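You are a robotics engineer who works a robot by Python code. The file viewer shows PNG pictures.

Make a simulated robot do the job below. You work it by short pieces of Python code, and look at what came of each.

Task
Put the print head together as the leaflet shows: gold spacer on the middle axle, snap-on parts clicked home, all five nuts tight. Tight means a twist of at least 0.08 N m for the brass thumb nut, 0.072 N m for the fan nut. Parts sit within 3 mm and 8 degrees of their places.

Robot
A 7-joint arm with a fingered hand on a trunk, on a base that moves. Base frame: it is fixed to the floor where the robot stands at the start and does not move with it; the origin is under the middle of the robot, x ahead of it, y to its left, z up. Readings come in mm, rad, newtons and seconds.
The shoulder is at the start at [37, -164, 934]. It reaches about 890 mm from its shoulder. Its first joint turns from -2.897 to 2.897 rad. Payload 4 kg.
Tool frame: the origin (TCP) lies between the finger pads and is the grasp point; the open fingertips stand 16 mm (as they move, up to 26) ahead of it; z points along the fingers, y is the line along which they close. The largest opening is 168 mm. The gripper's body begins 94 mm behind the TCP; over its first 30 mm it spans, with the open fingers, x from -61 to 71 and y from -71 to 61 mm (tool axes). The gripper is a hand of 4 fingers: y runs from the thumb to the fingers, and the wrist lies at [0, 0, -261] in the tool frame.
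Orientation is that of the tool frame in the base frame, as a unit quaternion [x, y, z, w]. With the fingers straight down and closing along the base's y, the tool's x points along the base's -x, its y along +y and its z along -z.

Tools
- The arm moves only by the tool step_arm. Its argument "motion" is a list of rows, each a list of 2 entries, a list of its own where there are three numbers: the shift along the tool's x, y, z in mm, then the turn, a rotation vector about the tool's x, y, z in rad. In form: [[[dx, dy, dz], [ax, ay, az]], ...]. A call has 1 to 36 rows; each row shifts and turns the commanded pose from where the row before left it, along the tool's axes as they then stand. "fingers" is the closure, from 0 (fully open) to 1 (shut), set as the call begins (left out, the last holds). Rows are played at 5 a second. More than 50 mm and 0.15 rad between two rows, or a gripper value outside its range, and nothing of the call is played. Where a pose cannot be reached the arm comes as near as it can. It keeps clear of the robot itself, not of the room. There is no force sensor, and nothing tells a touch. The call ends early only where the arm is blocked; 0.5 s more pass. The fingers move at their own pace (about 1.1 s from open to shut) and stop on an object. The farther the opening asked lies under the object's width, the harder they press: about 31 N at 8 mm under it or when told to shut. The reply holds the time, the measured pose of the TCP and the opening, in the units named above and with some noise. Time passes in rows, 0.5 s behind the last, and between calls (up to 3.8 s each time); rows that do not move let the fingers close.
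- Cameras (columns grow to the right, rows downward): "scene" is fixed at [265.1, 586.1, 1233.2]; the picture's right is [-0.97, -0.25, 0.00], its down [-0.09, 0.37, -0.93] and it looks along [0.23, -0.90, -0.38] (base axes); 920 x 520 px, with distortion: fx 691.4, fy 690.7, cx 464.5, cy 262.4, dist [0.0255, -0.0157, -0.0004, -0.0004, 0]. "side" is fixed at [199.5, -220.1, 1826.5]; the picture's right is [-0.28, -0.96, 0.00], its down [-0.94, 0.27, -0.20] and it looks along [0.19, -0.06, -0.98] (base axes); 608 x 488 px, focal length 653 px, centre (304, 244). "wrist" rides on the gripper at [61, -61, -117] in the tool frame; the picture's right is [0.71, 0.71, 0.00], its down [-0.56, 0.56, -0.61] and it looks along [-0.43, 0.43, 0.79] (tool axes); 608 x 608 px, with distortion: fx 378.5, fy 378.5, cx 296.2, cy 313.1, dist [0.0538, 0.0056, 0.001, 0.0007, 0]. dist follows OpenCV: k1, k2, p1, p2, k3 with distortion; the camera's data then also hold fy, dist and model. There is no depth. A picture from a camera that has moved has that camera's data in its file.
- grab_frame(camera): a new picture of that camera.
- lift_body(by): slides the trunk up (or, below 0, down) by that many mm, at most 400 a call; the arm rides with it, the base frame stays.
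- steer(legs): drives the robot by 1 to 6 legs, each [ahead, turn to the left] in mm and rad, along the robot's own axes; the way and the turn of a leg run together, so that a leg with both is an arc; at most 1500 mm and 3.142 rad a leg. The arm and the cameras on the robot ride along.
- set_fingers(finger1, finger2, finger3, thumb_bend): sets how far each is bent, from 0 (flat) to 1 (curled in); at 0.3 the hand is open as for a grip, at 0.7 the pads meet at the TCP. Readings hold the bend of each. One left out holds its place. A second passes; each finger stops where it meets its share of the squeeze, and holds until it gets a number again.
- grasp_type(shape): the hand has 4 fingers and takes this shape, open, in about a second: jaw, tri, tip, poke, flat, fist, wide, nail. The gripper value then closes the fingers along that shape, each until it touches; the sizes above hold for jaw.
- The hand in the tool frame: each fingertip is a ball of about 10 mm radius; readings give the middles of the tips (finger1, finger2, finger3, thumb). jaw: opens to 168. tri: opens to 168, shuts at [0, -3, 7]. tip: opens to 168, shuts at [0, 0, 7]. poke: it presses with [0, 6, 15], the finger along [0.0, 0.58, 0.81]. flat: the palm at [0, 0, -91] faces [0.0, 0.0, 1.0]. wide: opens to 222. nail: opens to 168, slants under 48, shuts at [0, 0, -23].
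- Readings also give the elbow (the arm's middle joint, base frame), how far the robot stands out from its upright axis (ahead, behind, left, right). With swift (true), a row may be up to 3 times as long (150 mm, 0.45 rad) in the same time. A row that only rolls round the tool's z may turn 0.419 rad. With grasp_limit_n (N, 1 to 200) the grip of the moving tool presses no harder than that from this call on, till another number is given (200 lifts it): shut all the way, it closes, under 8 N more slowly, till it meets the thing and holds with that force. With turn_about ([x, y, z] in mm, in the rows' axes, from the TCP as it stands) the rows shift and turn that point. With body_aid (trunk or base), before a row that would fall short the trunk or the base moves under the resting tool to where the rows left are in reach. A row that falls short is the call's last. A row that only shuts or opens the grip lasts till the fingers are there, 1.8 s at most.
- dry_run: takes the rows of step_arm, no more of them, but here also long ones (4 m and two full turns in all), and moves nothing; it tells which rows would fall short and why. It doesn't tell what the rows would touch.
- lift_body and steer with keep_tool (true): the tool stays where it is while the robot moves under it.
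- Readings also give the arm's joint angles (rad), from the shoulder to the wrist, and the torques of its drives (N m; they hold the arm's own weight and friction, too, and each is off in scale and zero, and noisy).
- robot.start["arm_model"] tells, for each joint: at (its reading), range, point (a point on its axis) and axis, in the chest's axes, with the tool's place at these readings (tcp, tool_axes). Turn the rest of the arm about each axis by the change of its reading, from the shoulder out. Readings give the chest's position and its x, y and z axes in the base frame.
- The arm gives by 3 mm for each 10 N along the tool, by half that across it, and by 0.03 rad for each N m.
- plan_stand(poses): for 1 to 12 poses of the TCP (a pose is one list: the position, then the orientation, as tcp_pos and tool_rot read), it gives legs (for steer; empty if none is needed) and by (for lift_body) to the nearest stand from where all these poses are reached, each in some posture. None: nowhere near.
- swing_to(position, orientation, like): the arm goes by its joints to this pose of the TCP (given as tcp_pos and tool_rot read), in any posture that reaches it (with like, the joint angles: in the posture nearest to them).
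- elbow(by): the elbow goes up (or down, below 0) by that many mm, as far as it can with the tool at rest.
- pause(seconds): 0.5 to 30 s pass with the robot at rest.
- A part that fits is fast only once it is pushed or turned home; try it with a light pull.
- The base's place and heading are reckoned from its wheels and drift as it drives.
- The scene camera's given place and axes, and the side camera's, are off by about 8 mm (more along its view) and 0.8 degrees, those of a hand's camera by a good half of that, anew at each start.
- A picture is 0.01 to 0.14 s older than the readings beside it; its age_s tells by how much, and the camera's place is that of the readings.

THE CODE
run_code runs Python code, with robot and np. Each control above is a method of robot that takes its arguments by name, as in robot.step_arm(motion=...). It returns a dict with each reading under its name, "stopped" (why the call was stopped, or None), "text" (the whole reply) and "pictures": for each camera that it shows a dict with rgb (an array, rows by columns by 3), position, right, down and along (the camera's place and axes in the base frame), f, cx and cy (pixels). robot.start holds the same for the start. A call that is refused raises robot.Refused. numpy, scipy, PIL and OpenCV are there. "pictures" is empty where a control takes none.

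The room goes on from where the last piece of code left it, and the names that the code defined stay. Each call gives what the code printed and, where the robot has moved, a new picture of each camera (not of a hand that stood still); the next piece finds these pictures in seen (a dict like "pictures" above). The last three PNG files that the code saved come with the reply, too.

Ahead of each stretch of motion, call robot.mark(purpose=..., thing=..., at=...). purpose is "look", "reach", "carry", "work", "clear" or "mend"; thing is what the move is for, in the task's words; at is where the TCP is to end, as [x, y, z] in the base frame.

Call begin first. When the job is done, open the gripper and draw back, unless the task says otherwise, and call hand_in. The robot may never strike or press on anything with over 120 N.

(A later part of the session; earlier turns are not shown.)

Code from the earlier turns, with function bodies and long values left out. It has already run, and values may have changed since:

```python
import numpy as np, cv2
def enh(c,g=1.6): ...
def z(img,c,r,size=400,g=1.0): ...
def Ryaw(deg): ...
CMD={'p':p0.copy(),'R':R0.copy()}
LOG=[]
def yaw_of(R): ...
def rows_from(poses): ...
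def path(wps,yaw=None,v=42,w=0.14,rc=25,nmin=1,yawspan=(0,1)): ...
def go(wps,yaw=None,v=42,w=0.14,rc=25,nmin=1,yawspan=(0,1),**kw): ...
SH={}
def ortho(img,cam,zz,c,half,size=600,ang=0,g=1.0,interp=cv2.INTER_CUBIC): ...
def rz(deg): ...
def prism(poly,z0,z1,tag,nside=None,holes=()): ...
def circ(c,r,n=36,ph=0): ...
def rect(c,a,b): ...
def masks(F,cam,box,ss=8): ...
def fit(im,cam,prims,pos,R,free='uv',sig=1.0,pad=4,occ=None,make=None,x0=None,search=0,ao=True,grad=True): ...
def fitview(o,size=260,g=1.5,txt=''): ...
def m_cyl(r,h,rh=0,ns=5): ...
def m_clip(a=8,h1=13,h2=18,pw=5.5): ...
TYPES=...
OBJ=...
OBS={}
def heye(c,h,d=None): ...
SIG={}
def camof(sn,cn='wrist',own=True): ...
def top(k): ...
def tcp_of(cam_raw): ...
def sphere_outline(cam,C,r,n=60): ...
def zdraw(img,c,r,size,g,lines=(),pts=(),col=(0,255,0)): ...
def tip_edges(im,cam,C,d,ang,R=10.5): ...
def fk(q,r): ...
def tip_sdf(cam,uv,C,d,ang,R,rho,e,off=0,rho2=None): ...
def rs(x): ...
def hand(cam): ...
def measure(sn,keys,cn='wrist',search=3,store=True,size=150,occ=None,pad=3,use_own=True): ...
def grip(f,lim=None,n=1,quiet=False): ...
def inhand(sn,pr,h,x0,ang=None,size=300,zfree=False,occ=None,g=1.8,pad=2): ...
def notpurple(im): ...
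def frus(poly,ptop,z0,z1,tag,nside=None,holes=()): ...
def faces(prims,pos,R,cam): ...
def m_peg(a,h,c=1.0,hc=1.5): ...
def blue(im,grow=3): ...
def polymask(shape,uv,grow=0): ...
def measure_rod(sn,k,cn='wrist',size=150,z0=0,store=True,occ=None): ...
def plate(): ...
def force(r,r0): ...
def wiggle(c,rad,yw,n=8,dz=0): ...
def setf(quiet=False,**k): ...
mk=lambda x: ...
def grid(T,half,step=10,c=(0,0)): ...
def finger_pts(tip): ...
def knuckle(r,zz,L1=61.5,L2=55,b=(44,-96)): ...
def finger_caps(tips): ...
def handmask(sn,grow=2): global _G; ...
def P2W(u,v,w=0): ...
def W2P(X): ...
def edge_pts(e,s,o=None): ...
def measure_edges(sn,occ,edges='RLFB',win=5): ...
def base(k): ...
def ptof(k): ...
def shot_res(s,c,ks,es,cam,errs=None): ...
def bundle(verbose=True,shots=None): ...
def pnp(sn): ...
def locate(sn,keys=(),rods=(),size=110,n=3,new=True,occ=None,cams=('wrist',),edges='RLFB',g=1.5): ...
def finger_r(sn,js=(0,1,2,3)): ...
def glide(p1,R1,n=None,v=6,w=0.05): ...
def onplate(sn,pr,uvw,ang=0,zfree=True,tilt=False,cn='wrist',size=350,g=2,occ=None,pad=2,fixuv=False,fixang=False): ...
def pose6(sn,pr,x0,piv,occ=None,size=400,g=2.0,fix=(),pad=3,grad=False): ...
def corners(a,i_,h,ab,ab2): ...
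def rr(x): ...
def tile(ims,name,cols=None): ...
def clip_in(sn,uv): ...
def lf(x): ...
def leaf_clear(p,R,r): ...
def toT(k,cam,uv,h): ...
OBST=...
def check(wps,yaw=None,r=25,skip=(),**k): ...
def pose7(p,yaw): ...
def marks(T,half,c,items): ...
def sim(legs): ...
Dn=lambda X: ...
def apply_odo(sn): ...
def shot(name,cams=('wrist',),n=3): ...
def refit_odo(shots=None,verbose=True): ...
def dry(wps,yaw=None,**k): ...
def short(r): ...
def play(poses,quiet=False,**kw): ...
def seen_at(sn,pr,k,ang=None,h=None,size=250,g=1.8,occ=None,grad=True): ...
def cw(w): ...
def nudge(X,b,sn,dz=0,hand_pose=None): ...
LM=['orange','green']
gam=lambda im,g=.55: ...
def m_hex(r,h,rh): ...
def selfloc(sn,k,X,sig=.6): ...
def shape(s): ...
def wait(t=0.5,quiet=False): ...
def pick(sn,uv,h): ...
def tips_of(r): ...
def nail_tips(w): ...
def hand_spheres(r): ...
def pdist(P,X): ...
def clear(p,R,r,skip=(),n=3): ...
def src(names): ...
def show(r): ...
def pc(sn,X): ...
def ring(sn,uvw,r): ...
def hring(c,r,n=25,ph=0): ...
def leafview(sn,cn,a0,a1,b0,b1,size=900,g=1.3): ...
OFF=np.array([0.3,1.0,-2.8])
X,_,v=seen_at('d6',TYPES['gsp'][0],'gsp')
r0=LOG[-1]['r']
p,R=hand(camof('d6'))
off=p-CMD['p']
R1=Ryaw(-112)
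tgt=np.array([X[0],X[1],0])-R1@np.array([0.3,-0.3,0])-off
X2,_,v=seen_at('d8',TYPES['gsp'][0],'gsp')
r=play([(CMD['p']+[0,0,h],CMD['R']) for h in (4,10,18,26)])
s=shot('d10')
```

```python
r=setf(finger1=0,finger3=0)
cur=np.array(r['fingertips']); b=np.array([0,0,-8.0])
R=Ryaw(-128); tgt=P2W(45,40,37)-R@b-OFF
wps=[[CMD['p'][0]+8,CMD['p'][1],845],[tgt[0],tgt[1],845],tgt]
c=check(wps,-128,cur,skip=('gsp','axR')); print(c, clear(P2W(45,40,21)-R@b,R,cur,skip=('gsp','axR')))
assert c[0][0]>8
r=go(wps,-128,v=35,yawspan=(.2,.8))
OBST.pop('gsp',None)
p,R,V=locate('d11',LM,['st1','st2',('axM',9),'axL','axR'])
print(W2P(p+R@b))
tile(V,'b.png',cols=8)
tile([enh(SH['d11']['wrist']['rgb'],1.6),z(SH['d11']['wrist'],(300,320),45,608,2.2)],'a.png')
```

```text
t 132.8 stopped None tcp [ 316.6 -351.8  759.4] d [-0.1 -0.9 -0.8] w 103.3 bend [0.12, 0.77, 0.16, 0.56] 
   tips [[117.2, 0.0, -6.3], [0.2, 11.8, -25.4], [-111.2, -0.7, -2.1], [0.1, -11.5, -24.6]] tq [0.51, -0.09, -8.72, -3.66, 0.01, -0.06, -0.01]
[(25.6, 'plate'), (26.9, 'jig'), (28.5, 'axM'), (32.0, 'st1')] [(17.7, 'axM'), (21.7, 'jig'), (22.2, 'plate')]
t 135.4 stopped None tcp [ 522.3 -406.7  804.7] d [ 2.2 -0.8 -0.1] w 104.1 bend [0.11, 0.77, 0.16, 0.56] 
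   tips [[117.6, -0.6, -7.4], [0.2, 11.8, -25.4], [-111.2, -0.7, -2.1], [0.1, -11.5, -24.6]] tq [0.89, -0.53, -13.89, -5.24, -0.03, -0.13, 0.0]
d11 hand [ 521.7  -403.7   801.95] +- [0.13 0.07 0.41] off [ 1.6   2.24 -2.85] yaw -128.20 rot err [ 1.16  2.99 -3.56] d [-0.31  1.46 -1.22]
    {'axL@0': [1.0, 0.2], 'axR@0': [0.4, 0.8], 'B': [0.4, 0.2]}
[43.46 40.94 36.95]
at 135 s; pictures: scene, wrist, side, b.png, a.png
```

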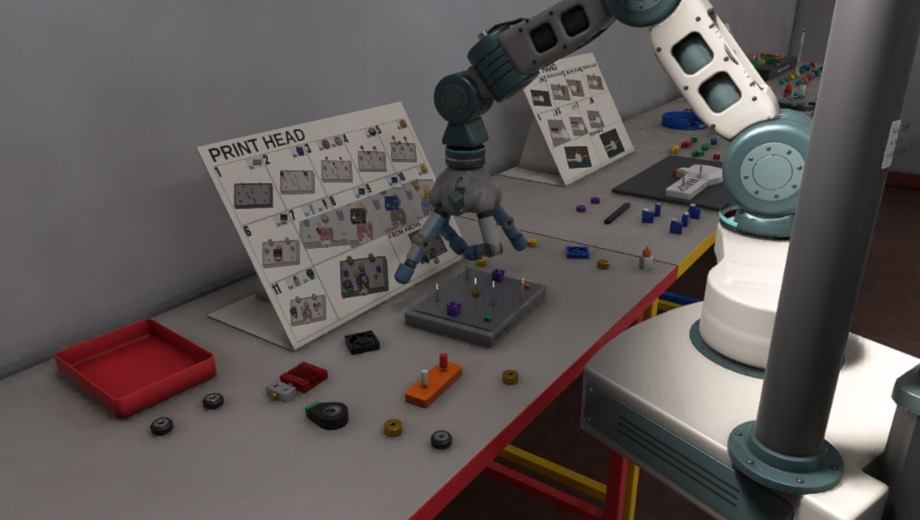

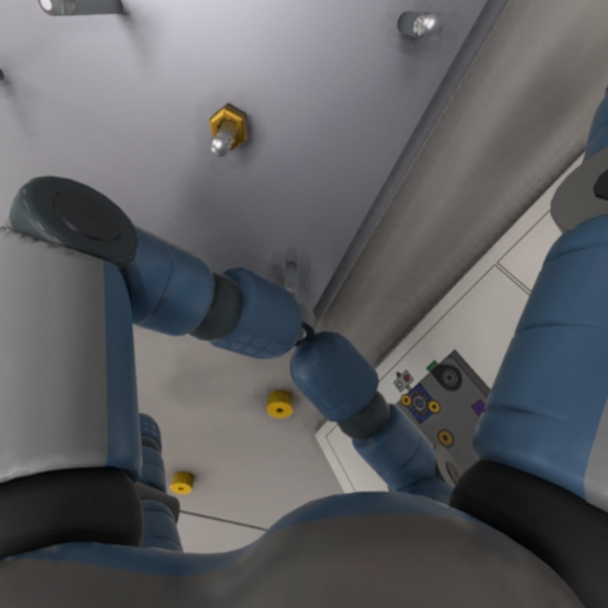

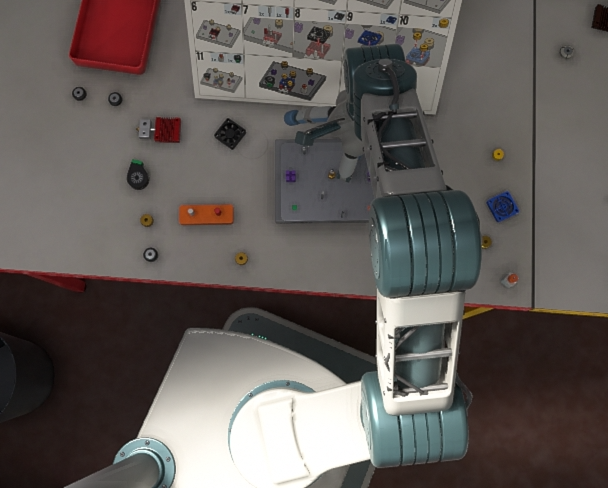

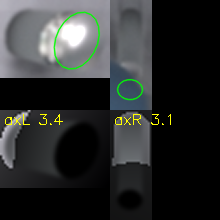

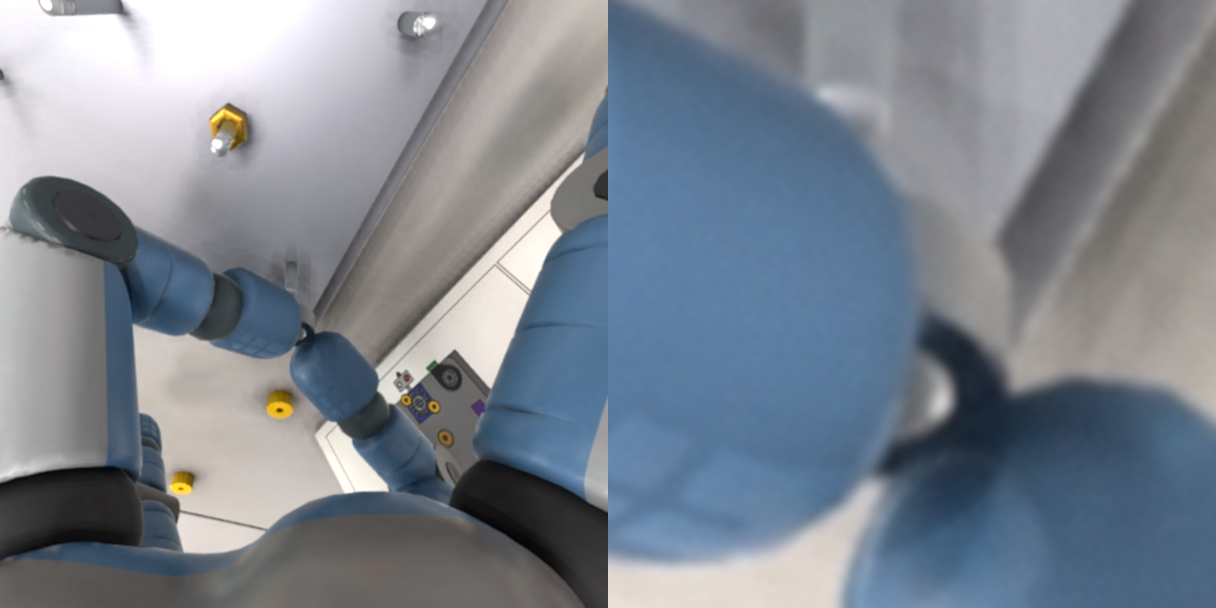

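```python
def unz(pts,c=(300,320),r=45,size=608,x0=608): return (np.array(pts,float)-[x0+size/2,size/2])*2*r/size+c
Lf=unz([(608,0),(820,100),(880,150),(908,210),(918,280),(918,340),(905,400),(880,465),(840,510),(608,560)]); Rf=unz([(840,600),(860,520),(890,475),(940,430),(1000,398),(1080,380),(1150,390),(1216,450),(1216,608)])
sh=SH['d11']['wrist']['rgb'].shape
occN=polymask(sh,Lf,1)|polymask(sh,Rf,1)
V=[]
prS=m_cyl(6.5,8.5,2.9)
for sn in ('d9','d10','d11'):
    for fix in ((2,3,4,5),(2,5)):
        y,b_,v=pose6(sn,prS,[0,0,-8.0 if sn!='d9' else -9.3,0,0,0],0,occ=occN if sn!='d9' else occN|polymask(sh,Rf+[-2,1],1),fix=fix,size=300,g=2.2); V.append(v)
y,b_,v=pose6('d8',prS,[0,0,-9.3,0,0,0],0,occ=None,fix=(2,3,4,5),size=300,g=2.2); V.append(v)
y,b_,v=pose6('d8',prS,[0,0,-9.3,0,0,0],0,occ=None,fix=(2,5),size=300,g=2.2); V.append(v)
tile(V,'a.png')
y,v=onplate('d5',TYPES['gold'][0],(0,0,0),ang=0,zfree=False)
for a in (0,20,40): y,v=onplate('d11',TYPES['gold'][0],(0,0,0),ang=a,zfree=False)
```

```text
d9 pivot [-1.01  2.07 -9.3 ] rot [0. 0. 0.] base [-1.01  2.07 -9.3 ] rms 7.8
d9 pivot [-1.6   2.61 -9.3 ] rot [-1.2  -5.89  0.  ] base [-1.6   2.61 -9.3 ] rms 7.3
d10 pivot [-0.46  1.72 -8.  ] rot [0. 0. 0.] base [-0.46  1.72 -8.  ] rms 9.3
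d10 pivot [ 2.74  3.78 -8.  ] rot [-13.    18.03   0.  ] base [ 2.74  3.78 -8.  ] rms 7.0
d11 pivot [-0.53  1.4  -8.  ] rot [0. 0. 0.] base [-0.53  1.4  -8.  ] rms 9.1
d11 pivot [ 0.37  0.7  -8.  ] rot [5.55 4.92 0.  ] base [ 0.37  0.7  -8.  ] rms 8.3
d8 pivot [-1.09  0.09 -9.3 ] rot [0. 0. 0.] base [-1.09  0.09 -9.3 ] rms 10.7
d8 pivot [-1.8   0.51 -9.3 ] rot [-2.78 -4.78  0.  ] base [-1.8   0.51 -9.3 ] rms 9.9
d5 wrist uvw [ 0.   -0.35  0.  ] yaw/tilt [-0.9  0.   0. ] sd [0.12 0.12 0.68] rms 6.7
d11 wrist uvw [ 0.61 -1.6   0.  ] yaw/tilt [15.29  0.    0.  ] sd [0.07 0.09 1.55] rms 19.6
d11 wrist uvw [ 0.3  -1.01  0.  ] yaw/tilt [25.79  0.    0.  ] sd [0.09 0.08 1.48] rms 19.8
d11 wrist uvw [ 0.21 -1.21  0.  ] yaw/tilt [23.45  0.    0.  ] sd [0.08 0.09 1.74] rms 20.7
at 135 s; pictures: a.png
```

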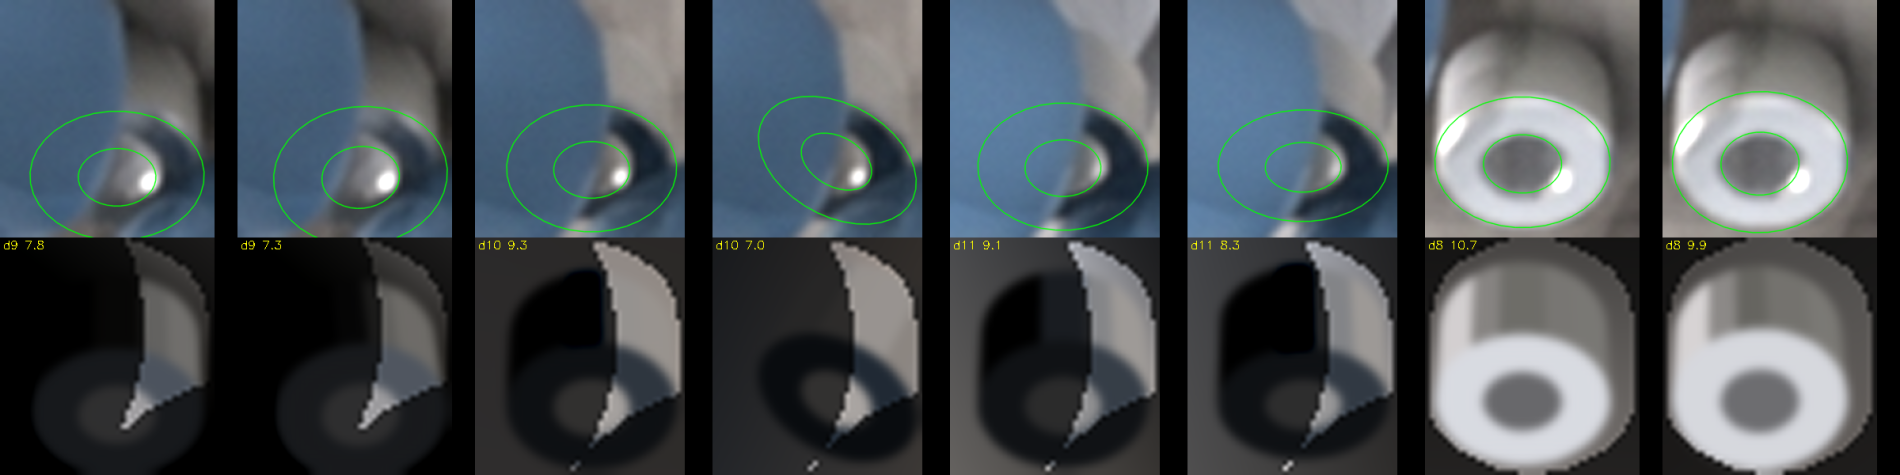

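```python
print({k:np.round(v,1) for k,v in OBS.items() if k[0]=='d11' and np.size(v)<4},{k:v for k,v in SIG.items() if k[0]=='d11'})
print(ptof('axM@8.5'),ptof('axM@0'),ptof('yn1'),OBJ['yn1'],OBJ['axR'])
def shift(pr,d,tag=''):
    out=[]
    for q in pr:
        q=dict(q); q['poly']=q['poly']+np.array(d[:2]); q['holes']=[h+np.array(d[:2]) for h in q['holes']]; q['z0']+=d[2]; q['z1']+=d[2]; q['tag']=q['tag']+tag
        if q.get('ptop') is not None: q['ptop']=q['ptop']+np.array(d[:2])
        out.append(q)
    return out
def axtop(z0): return [prism(circ((0,0),2.4,20),z0,18,'ax',2),prism(circ((0,0),2.4,20),18,29.5,'th',3)] if z0<18 else [prism(circ((0,0),2.4,20),z0,29.5,'th',3)]
prGA=m_hex(6.1,8.5,2.9)+axtop(8.5)
V=[]
for sn in ('d5','d11'):
    y,v=onplate(sn,prGA,(0,-.3,0),ang=0,zfree=False,size=400,g=1.3); V.append(v)
    V.append(zdraw(SH[sn]['wrist'],camof(sn).proj(P2W(0,0,12)),35,500,1.3,lines=[ring(sn,(0,0,h),2.4) for h in (8.5,18,30)]))
tile(V,'a.png')
```

```text
{('d11', 'wrist', 'axL@0'): array([405.2,  21.8]), ('d11', 'wrist', 'axR@0'): array([291.2, 264.8])} {('d11', 'wrist', 'axR@0'): array([[-0.02,  1.  ],
       [-3.33, -0.06]]), ('d11', 'wrist', 'axL@0'): array([[ 0.99,  0.15],
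       [-0.51,  3.29]])}
[ 494.09 -350.76  781.5 ] [ 494.09 -350.76  773.  ] [ 525.64 -526.    758.94] ['ynut', 0] ['axle', 0]
d5 wrist uvw [-0.16 -0.39  0.  ] yaw/tilt [-4.24  0.    0.  ] sd [0.1  0.08 2.14] rms 8.0
d11 wrist uvw [ 0.44 -0.31  0.  ] yaw/tilt [24.88  0.    0.  ] sd [0.05 0.04 1.15] rms 14.8
at 135 s; pictures: a.png
```

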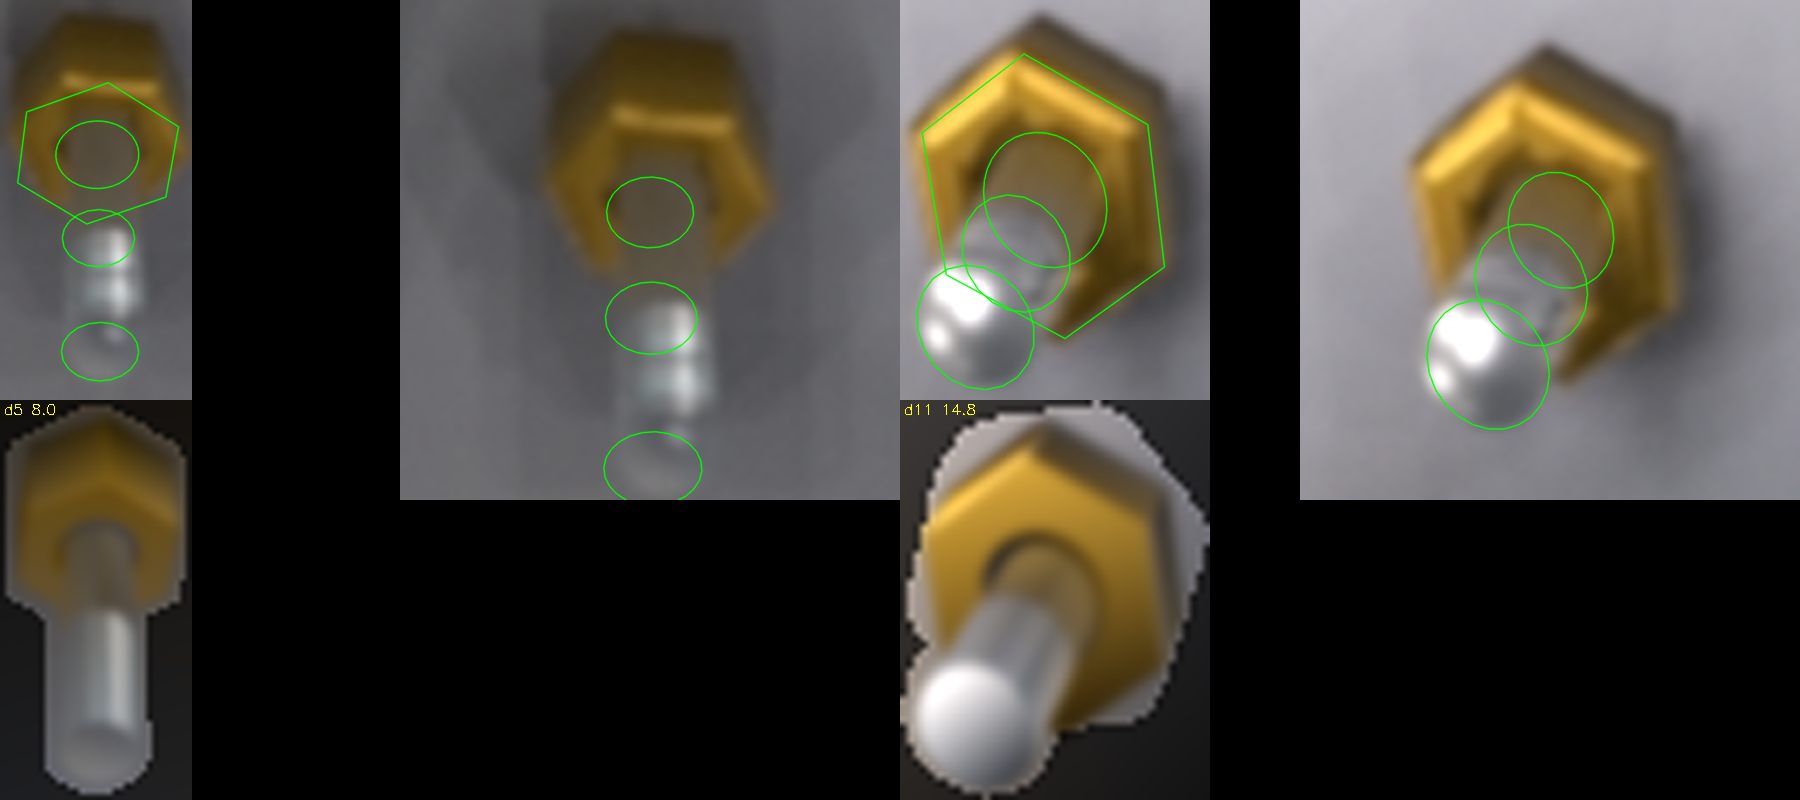

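```python
def addlm(sn,pr,uvw,key,h,ang=0,sig=.6,fixang=True,g=1.5):
    y,v=onplate(sn,pr,uvw,ang=ang,zfree=False,fixang=fixang,size=150,g=g)
    X=ptof(key)+(P2W(*y[:3])-P2W(*uvw)); OBS[(sn,'wrist',key)]=camof(sn).proj(X); SIG[(sn,'wrist',key)]=sig; return v
def reloc(sn):
    pnp(sn); p,R=hand(camof(sn)); print('  ->hand',p,'off',p-SH[sn]['log']['cmd'][0]); return p,R
addlm('d11',prGA,(0,0,0),'axM@12',12,ang=25); p,R=reloc('d11')
b=np.array([-0.7,1.6,-7.7]); print(W2P(p+R@b))
d=nudge(P2W(45,40,31.5),b,'d11'); print(d)
r0=LOG[-1]['r']
r=play(glide(CMD['p']+d,CMD['R'],n=3))
p,R,V=locate('d12',[],['st1','axL','axR']); addlm('d12',prGA,(0,0,0),'axM@12',12,ang=25); p,R=reloc('d12'); print(W2P(p+R@b))
T=[zdraw(SH[k]['wrist'],(298,305),45,600,2.2,lines=[ring(k,(45,40,h),2.4) for h in (0,18,30)]+[hring(b,6.5),hring(b,2.9),hring(b-[0,0,8.5],6.5)]) for k in ('d11','d12')]
tile(T,'a.png')
```

```text
d11 wrist uvw [ 0.44 -0.29  0.  ] yaw/tilt [25.  0.  0.] sd [0.05 0.04] rms 15.3
  ->hand [ 521.8  -403.67  801.54] off [ 1.7   2.26 -3.26]
[44.67 42.24 36.23]
[-2.25  0.28 -4.73]
t 136.3 stopped None tcp [ 517.9 -406.8  798.6] d [ 0.  -1.1 -1.5] w 104.1 bend [0.11, 0.77, 0.16, 0.56] 
   tips [[117.6, -0.6, -7.4], [0.2, 11.8, -25.4], [-111.2, -0.7, -2.1], [0.1, -11.5, -24.6]] tq [0.94, -0.34, -14.01, -5.17, 0.11, -0.12, 0.02]
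d12 hand [ 518.32 -403.41  797.04] +- [0.11 0.05 0.29] off [ 0.47  2.24 -3.03] yaw -128.24 rot err [-1.58  3.66 -4.2 ] d [ 0.75  0.58 -0.66]
    {'st1@0': [-0.1, -0.1], 'axL@0': [1.1, 0.4], 'axR@0': [0.6, 1.0], 'B': [0.2, 0.2]}
d12 wrist uvw [ 0.29 -0.34  0.  ] yaw/tilt [25.  0.  0.] sd [0.05 0.04] rms 15.4
  ->hand [ 518.42 -403.41  796.81] off [ 0.57  2.24 -3.25]
[45.31 38.91 31.51]
at 136 s; pictures: scene, wrist, side, a.png
```

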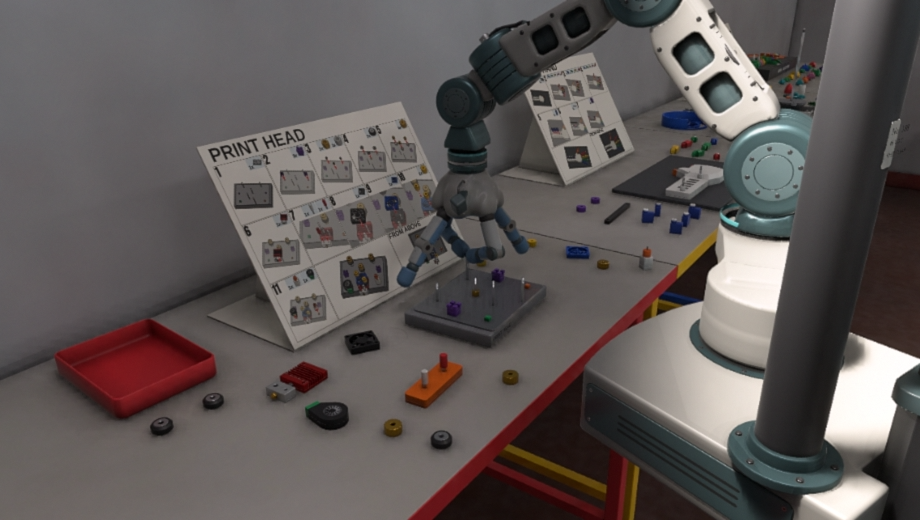

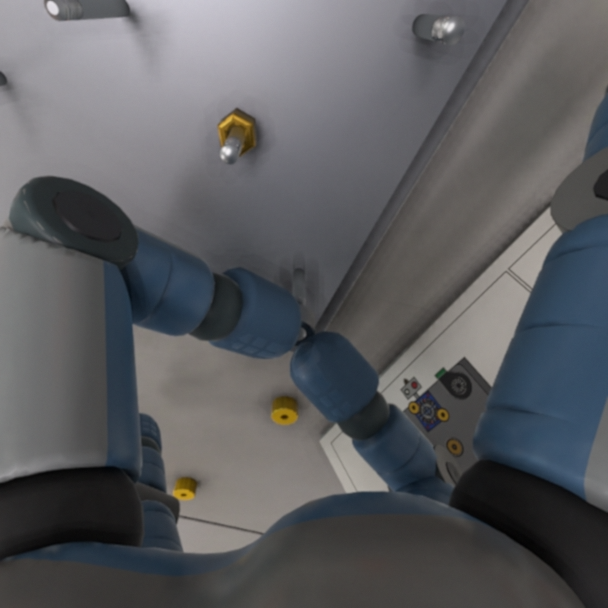

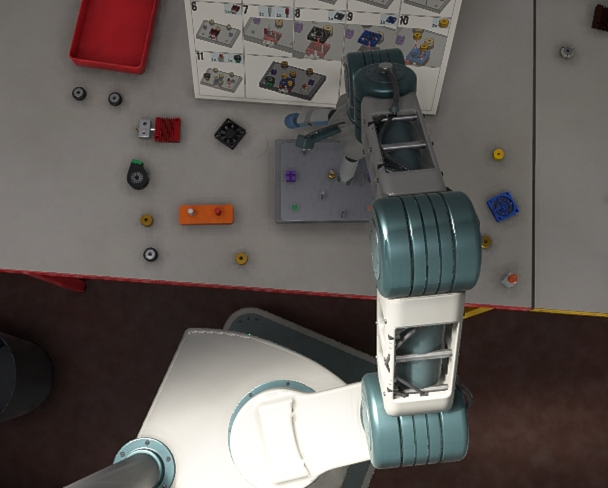

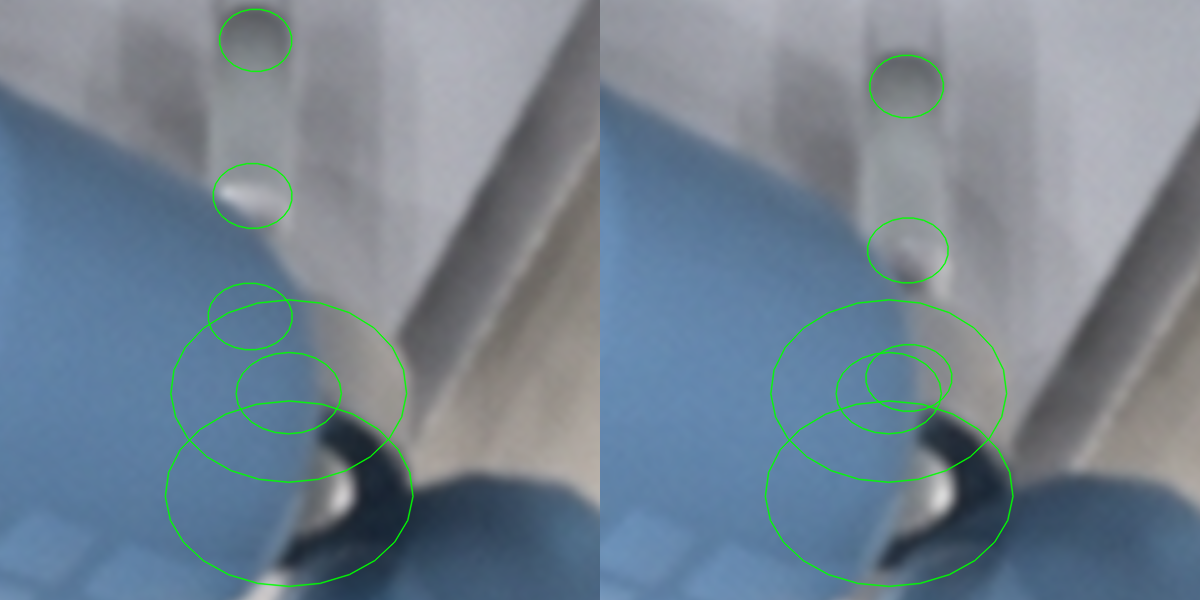

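```python
d=nudge(P2W(45,40,27.5),b,'d12'); print(d); c0=CMD['p'].copy(); r0=LOG[-1]['r']
r=play([(c0+[d[0]*.8,d[1]*.8,d[2]*f],CMD['R']) for f in (0.05,.2,.45,.75,1)]); print(force(r,r0))
p,R,V=locate('d13',[],['st1','axL','axR']); addlm('d13',prGA,(0,0,0),'axM@12',12,ang=25); p,R=reloc('d13'); print(W2P(p+R@b))
T=[zdraw(SH[k]['wrist'],(298,315),45,600,2.2,lines=[ring(k,(45,40,h),2.4) for h in (0,30)]+[hring(b-[0,0,8.5],6.5)]) for k in ('d12','d13')]
tile(T,'a.png')
```

```text
[ 1.13  0.   -4.01]
t 137.7 stopped None tcp [ 518.5 -407.4  794.5] d [-0.3 -1.7 -1.6] w 104.1 bend [0.11, 0.77, 0.16, 0.56] 
   tips [[117.6, -0.6, -7.4], [0.2, 11.8, -25.4], [-111.2, -0.7, -2.1], [0.1, -11.5, -24.6]] tq [0.69, -0.02, -13.65, -5.11, 0.01, -0.11, -0.02]
[-0.46  0.17  1.11]
d13 hand [ 519.11 -404.44  793.02] +- [0.12 0.07 0.35] off [ 0.36  1.22 -3.03] yaw -128.20 rot err [ 0.08  1.86 -3.44] d [-0.65  1.35 -0.75]
    {'axL@0': [1.0, 0.1], 'axR@0': [0.2, 1.0], 'B': [0.3, 0.2]}
d13 wrist uvw [ 0.26 -0.17  0.  ] yaw/tilt [25.  0.  0.] sd [0.05 0.04] rms 15.3
  ->hand [ 519.18 -404.42  792.78] off [ 0.42  1.24 -3.28]
[46.08 39.91 27.47]
at 138 s; pictures: scene, wrist, side, a.png
```

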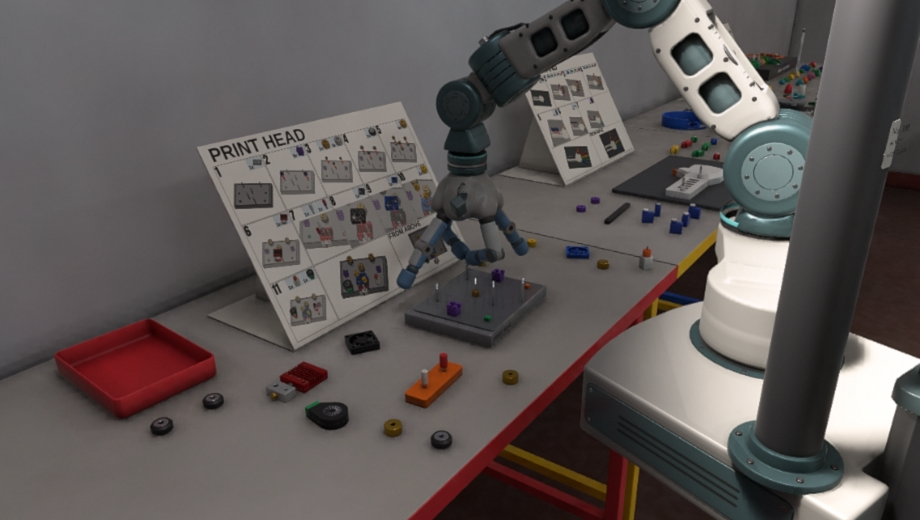

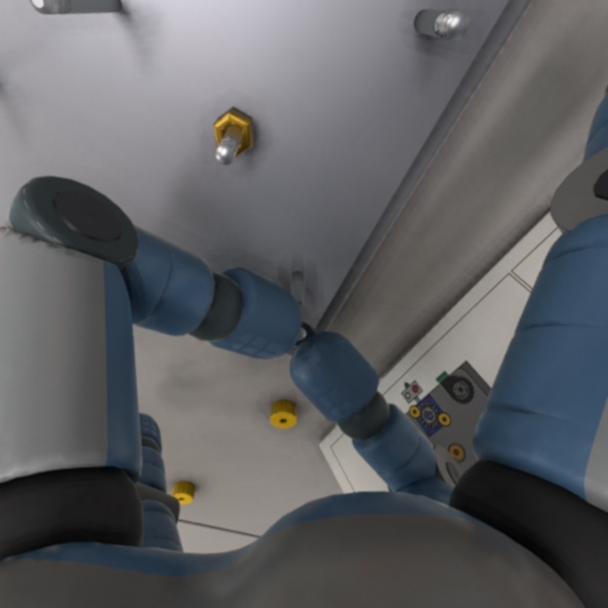

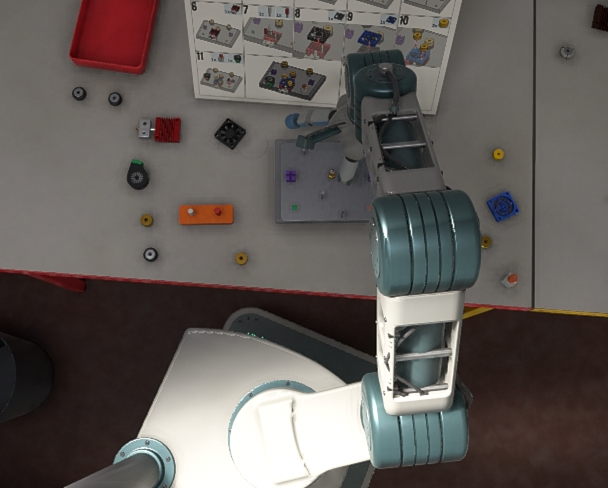

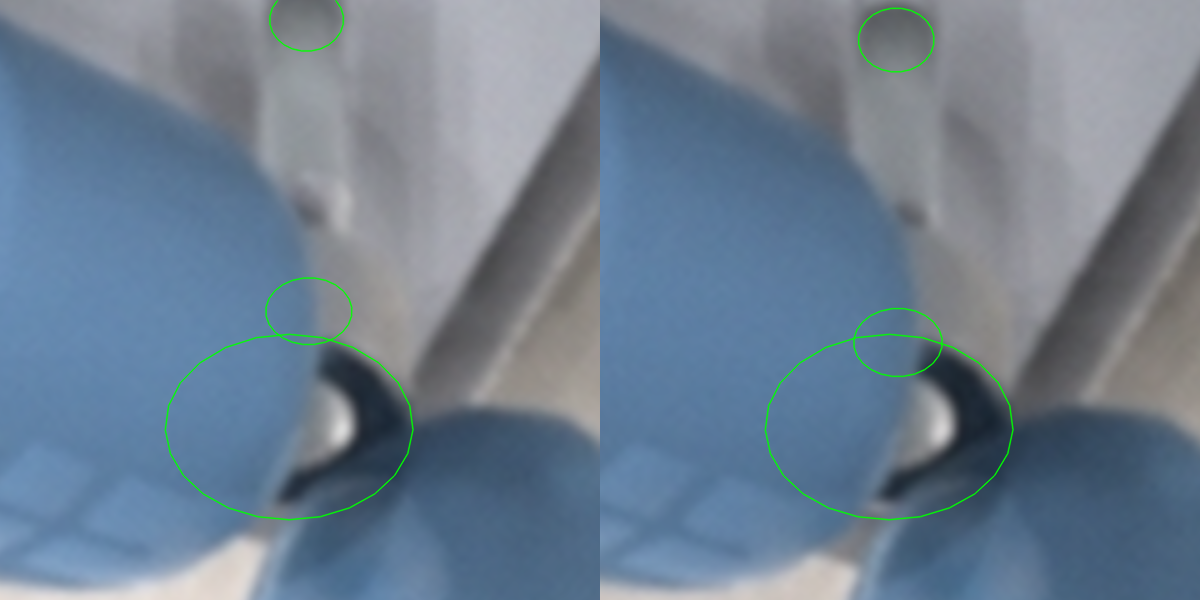

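```python
d=nudge(P2W(45.3,40,22.3),b,'d13'); print(d); c0=CMD['p'].copy()
r=play([(c0+[d[0],d[1],d[2]*f],CMD['R']) for f in (0.1,.4,.75,1)]); print(force(r,r0))
p,R,V=locate('d14',[],['st1','axL','axR']); addlm('d14',prGA,(0,0,0),'axM@12',12,ang=25); p,R=reloc('d14'); print(W2P(p+R@b))
T=[zdraw(SH[k]['wrist'],(298,315),45,600,2.2,lines=[ring(k,(45,40,h),2.4) for h in (0,30)]+[hring(b-[0,0,8.5],6.5)]) for k in ('d13','d14')]
tile(T,'a.png')
```

```text
[ 0.3   0.73 -5.17]
t 138.8 stopped None tcp [ 519.1 -407.1  789.4] d [ 0.  -2.2 -1.5] w 104.1 bend [0.11, 0.77, 0.16, 0.56] 
   tips [[117.6, -0.6, -7.4], [0.2, 11.8, -25.4], [-111.2, -0.7, -2.1], [0.1, -11.5, -24.6]] tq [0.72, -0.31, -13.9, -4.89, -0.24, 0.1, -0.03]
[ 0.56 -0.61 -0.06]
d14 hand [ 519.99 -403.84  788.03] +- [0.12 0.07 0.35] off [ 0.94  1.08 -2.85] yaw -128.20 rot err [-2.62  2.07 -3.53] d [-0.63  0.96 -1.27]
    {'axL@0': [1.2, 0.2], 'axR@0': [0.2, 0.6], 'B': [0.4, 0.3]}
d14 wrist uvw [ 0.27 -0.18  0.  ] yaw/tilt [25.  0.  0.] sd [0.05 0.04] rms 16.7
  ->hand [ 520.06 -403.83  787.75] off [ 1.    1.09 -3.13]
[45.26 40.59 22.45]
at 139 s; pictures: scene, wrist, side, a.png
```

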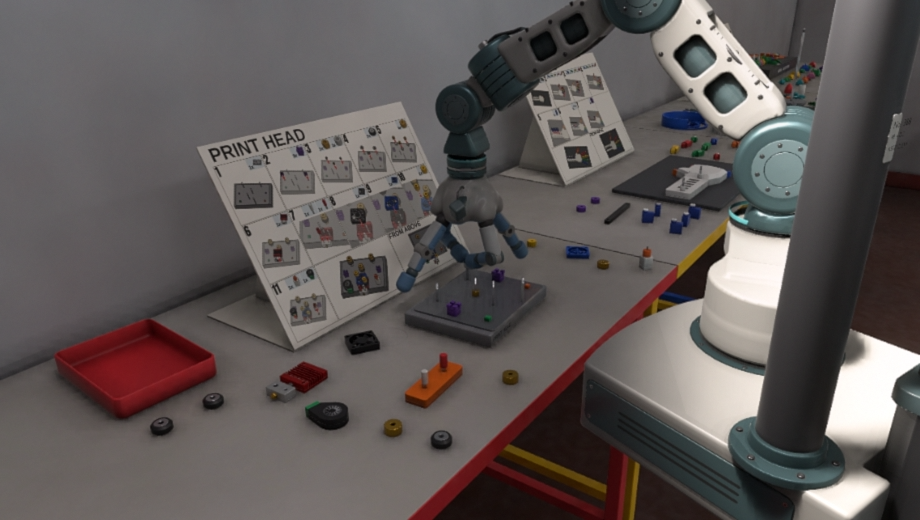

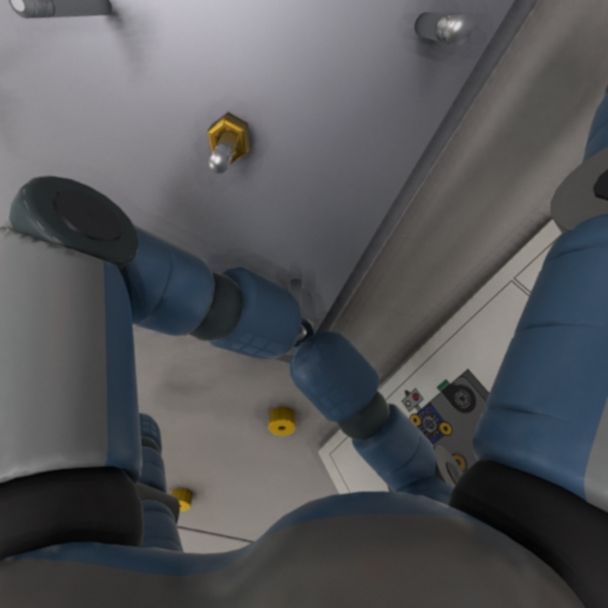

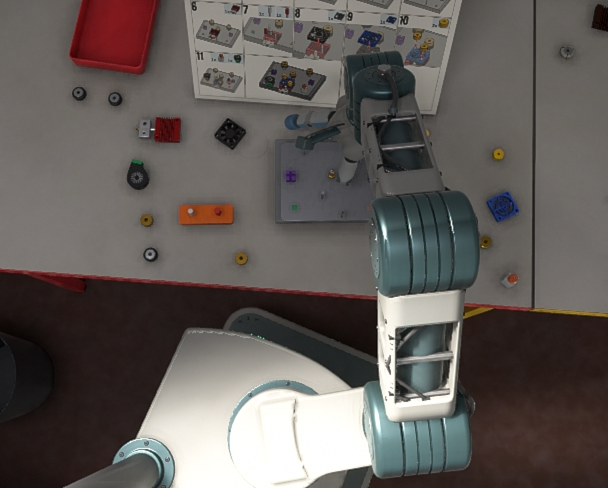

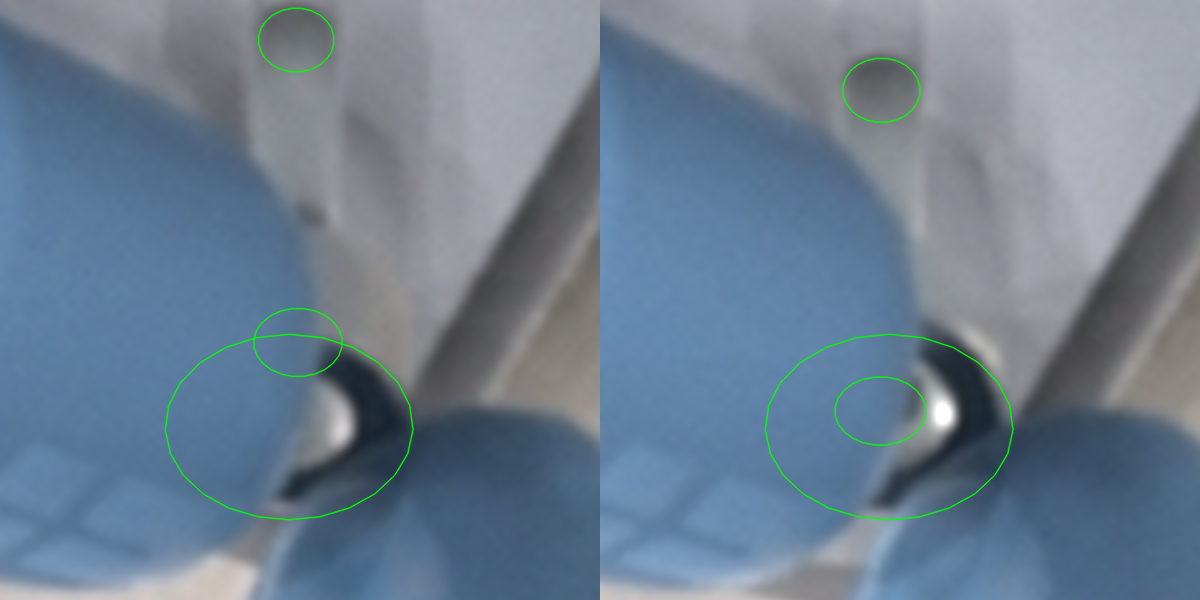

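```python
robot.mark(purpose='clear',thing='grey spacer',at=[float(v) for v in CMD['p']+[0,0,50]])
r=grip(cw(45),30,n=2)
s=shot('d15'); tile([enh(s['wrist']['rgb'],1.4),z(s['wrist'],(298,300),60,608,1.8)],'a.png')
```

```text
t 140.2 stopped None tcp [ 519.  -406.9  789.2] d [-0.1 -2.  -1.7] w 44.4 bend [0.05, 0.65, 0.06, 0.45] 
   tips [[123.1, -0.5, -12.1], [0.4, 31.7, -23.4], [-123.2, -0.6, -12.0], [-0.1, -32.1, -22.8]] tq [0.5, 0.01, -14.11, -5.28, 0.02, -0.04, 0.0]
at 140 s; pictures: scene, wrist, side, a.png
```

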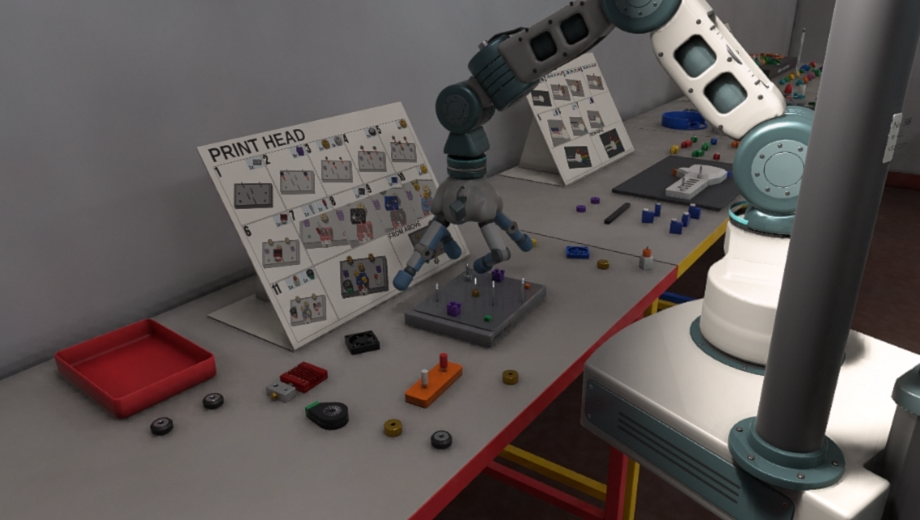

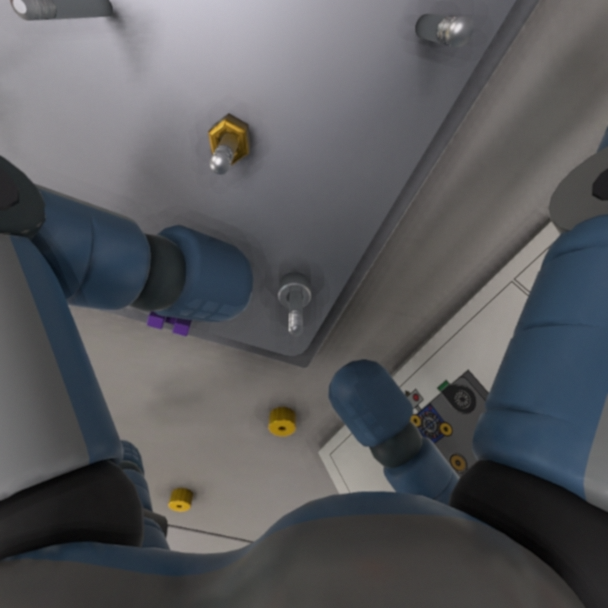

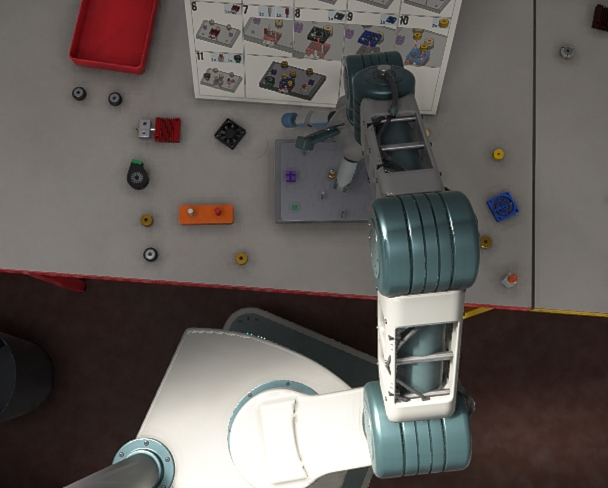

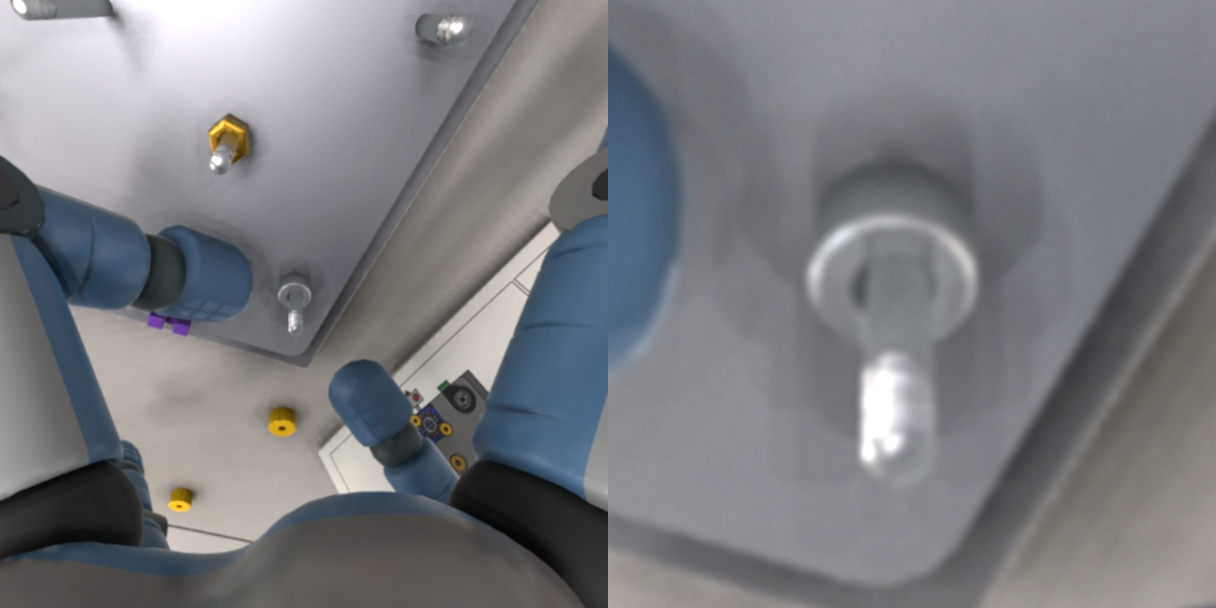

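```python
s0=SH['start']
g=lambda im: im['f32'] if 'f32' in im else im['rgb']
tile([cv2.resize(enh(g(s0['scene']),1.3),None,fx=2,fy=2,interpolation=cv2.INTER_CUBIC)],'a.png')
tile([cv2.resize(enh(g(s0['wrist']),1.5),None,fx=1.5,fy=1.5,interpolation=cv2.INTER_CUBIC),cv2.resize(enh(g(s0['side']),1.6),None,fx=1.5,fy=1.5,interpolation=cv2.INTER_CUBIC)],'b.png')
print(robot.start['tcp_pos'],robot.start['tool_rot'])
print(robot.start['text'][:1500])
```

```text
[175.1, -432.8, 1054.2] [0.0, 1.0, 0.0, 0.0]
time_s: 0.0
tcp_pos: [175.1, -432.8, 1054.2]
tool_rot: [0.0, 1.0, 0.0, 0.0]
grip_width: 168.1
shape: jaw
bend: [0.3, 0.3, 0.3, 0.3]
fingertips: [[93.5, -0.6, 7.4], [0.0, 92.4, 7.2], [-92.6, -0.1, 6.8], [-0.4, -92.7, 6.8]]
joint angles: [1.709, -0.504, -0.061, 1.632, -0.454, 1.571, -2.321]
joint torques: [0.6, 0.08, -7.33, -6.12, 0.04, -0.09, -0.01]
elbow: [42.2, -180.4, 1276.6]
trunk travel left (down, up): [-498.0, 92.0]
robot x, y, heading: [-0.4, -2.3, 0.001]
stands out: [280.0, 255.0, 267.0, 536.0]
chest position: [0.4, -0.7, 1014.1]
chest axes: [[1.0, 0.0, 0.0], [0.0, 1.0, 0.0001], [0.0, -0.0001, 1.0]]
at 140 s; pictures: a.png, b.png
```

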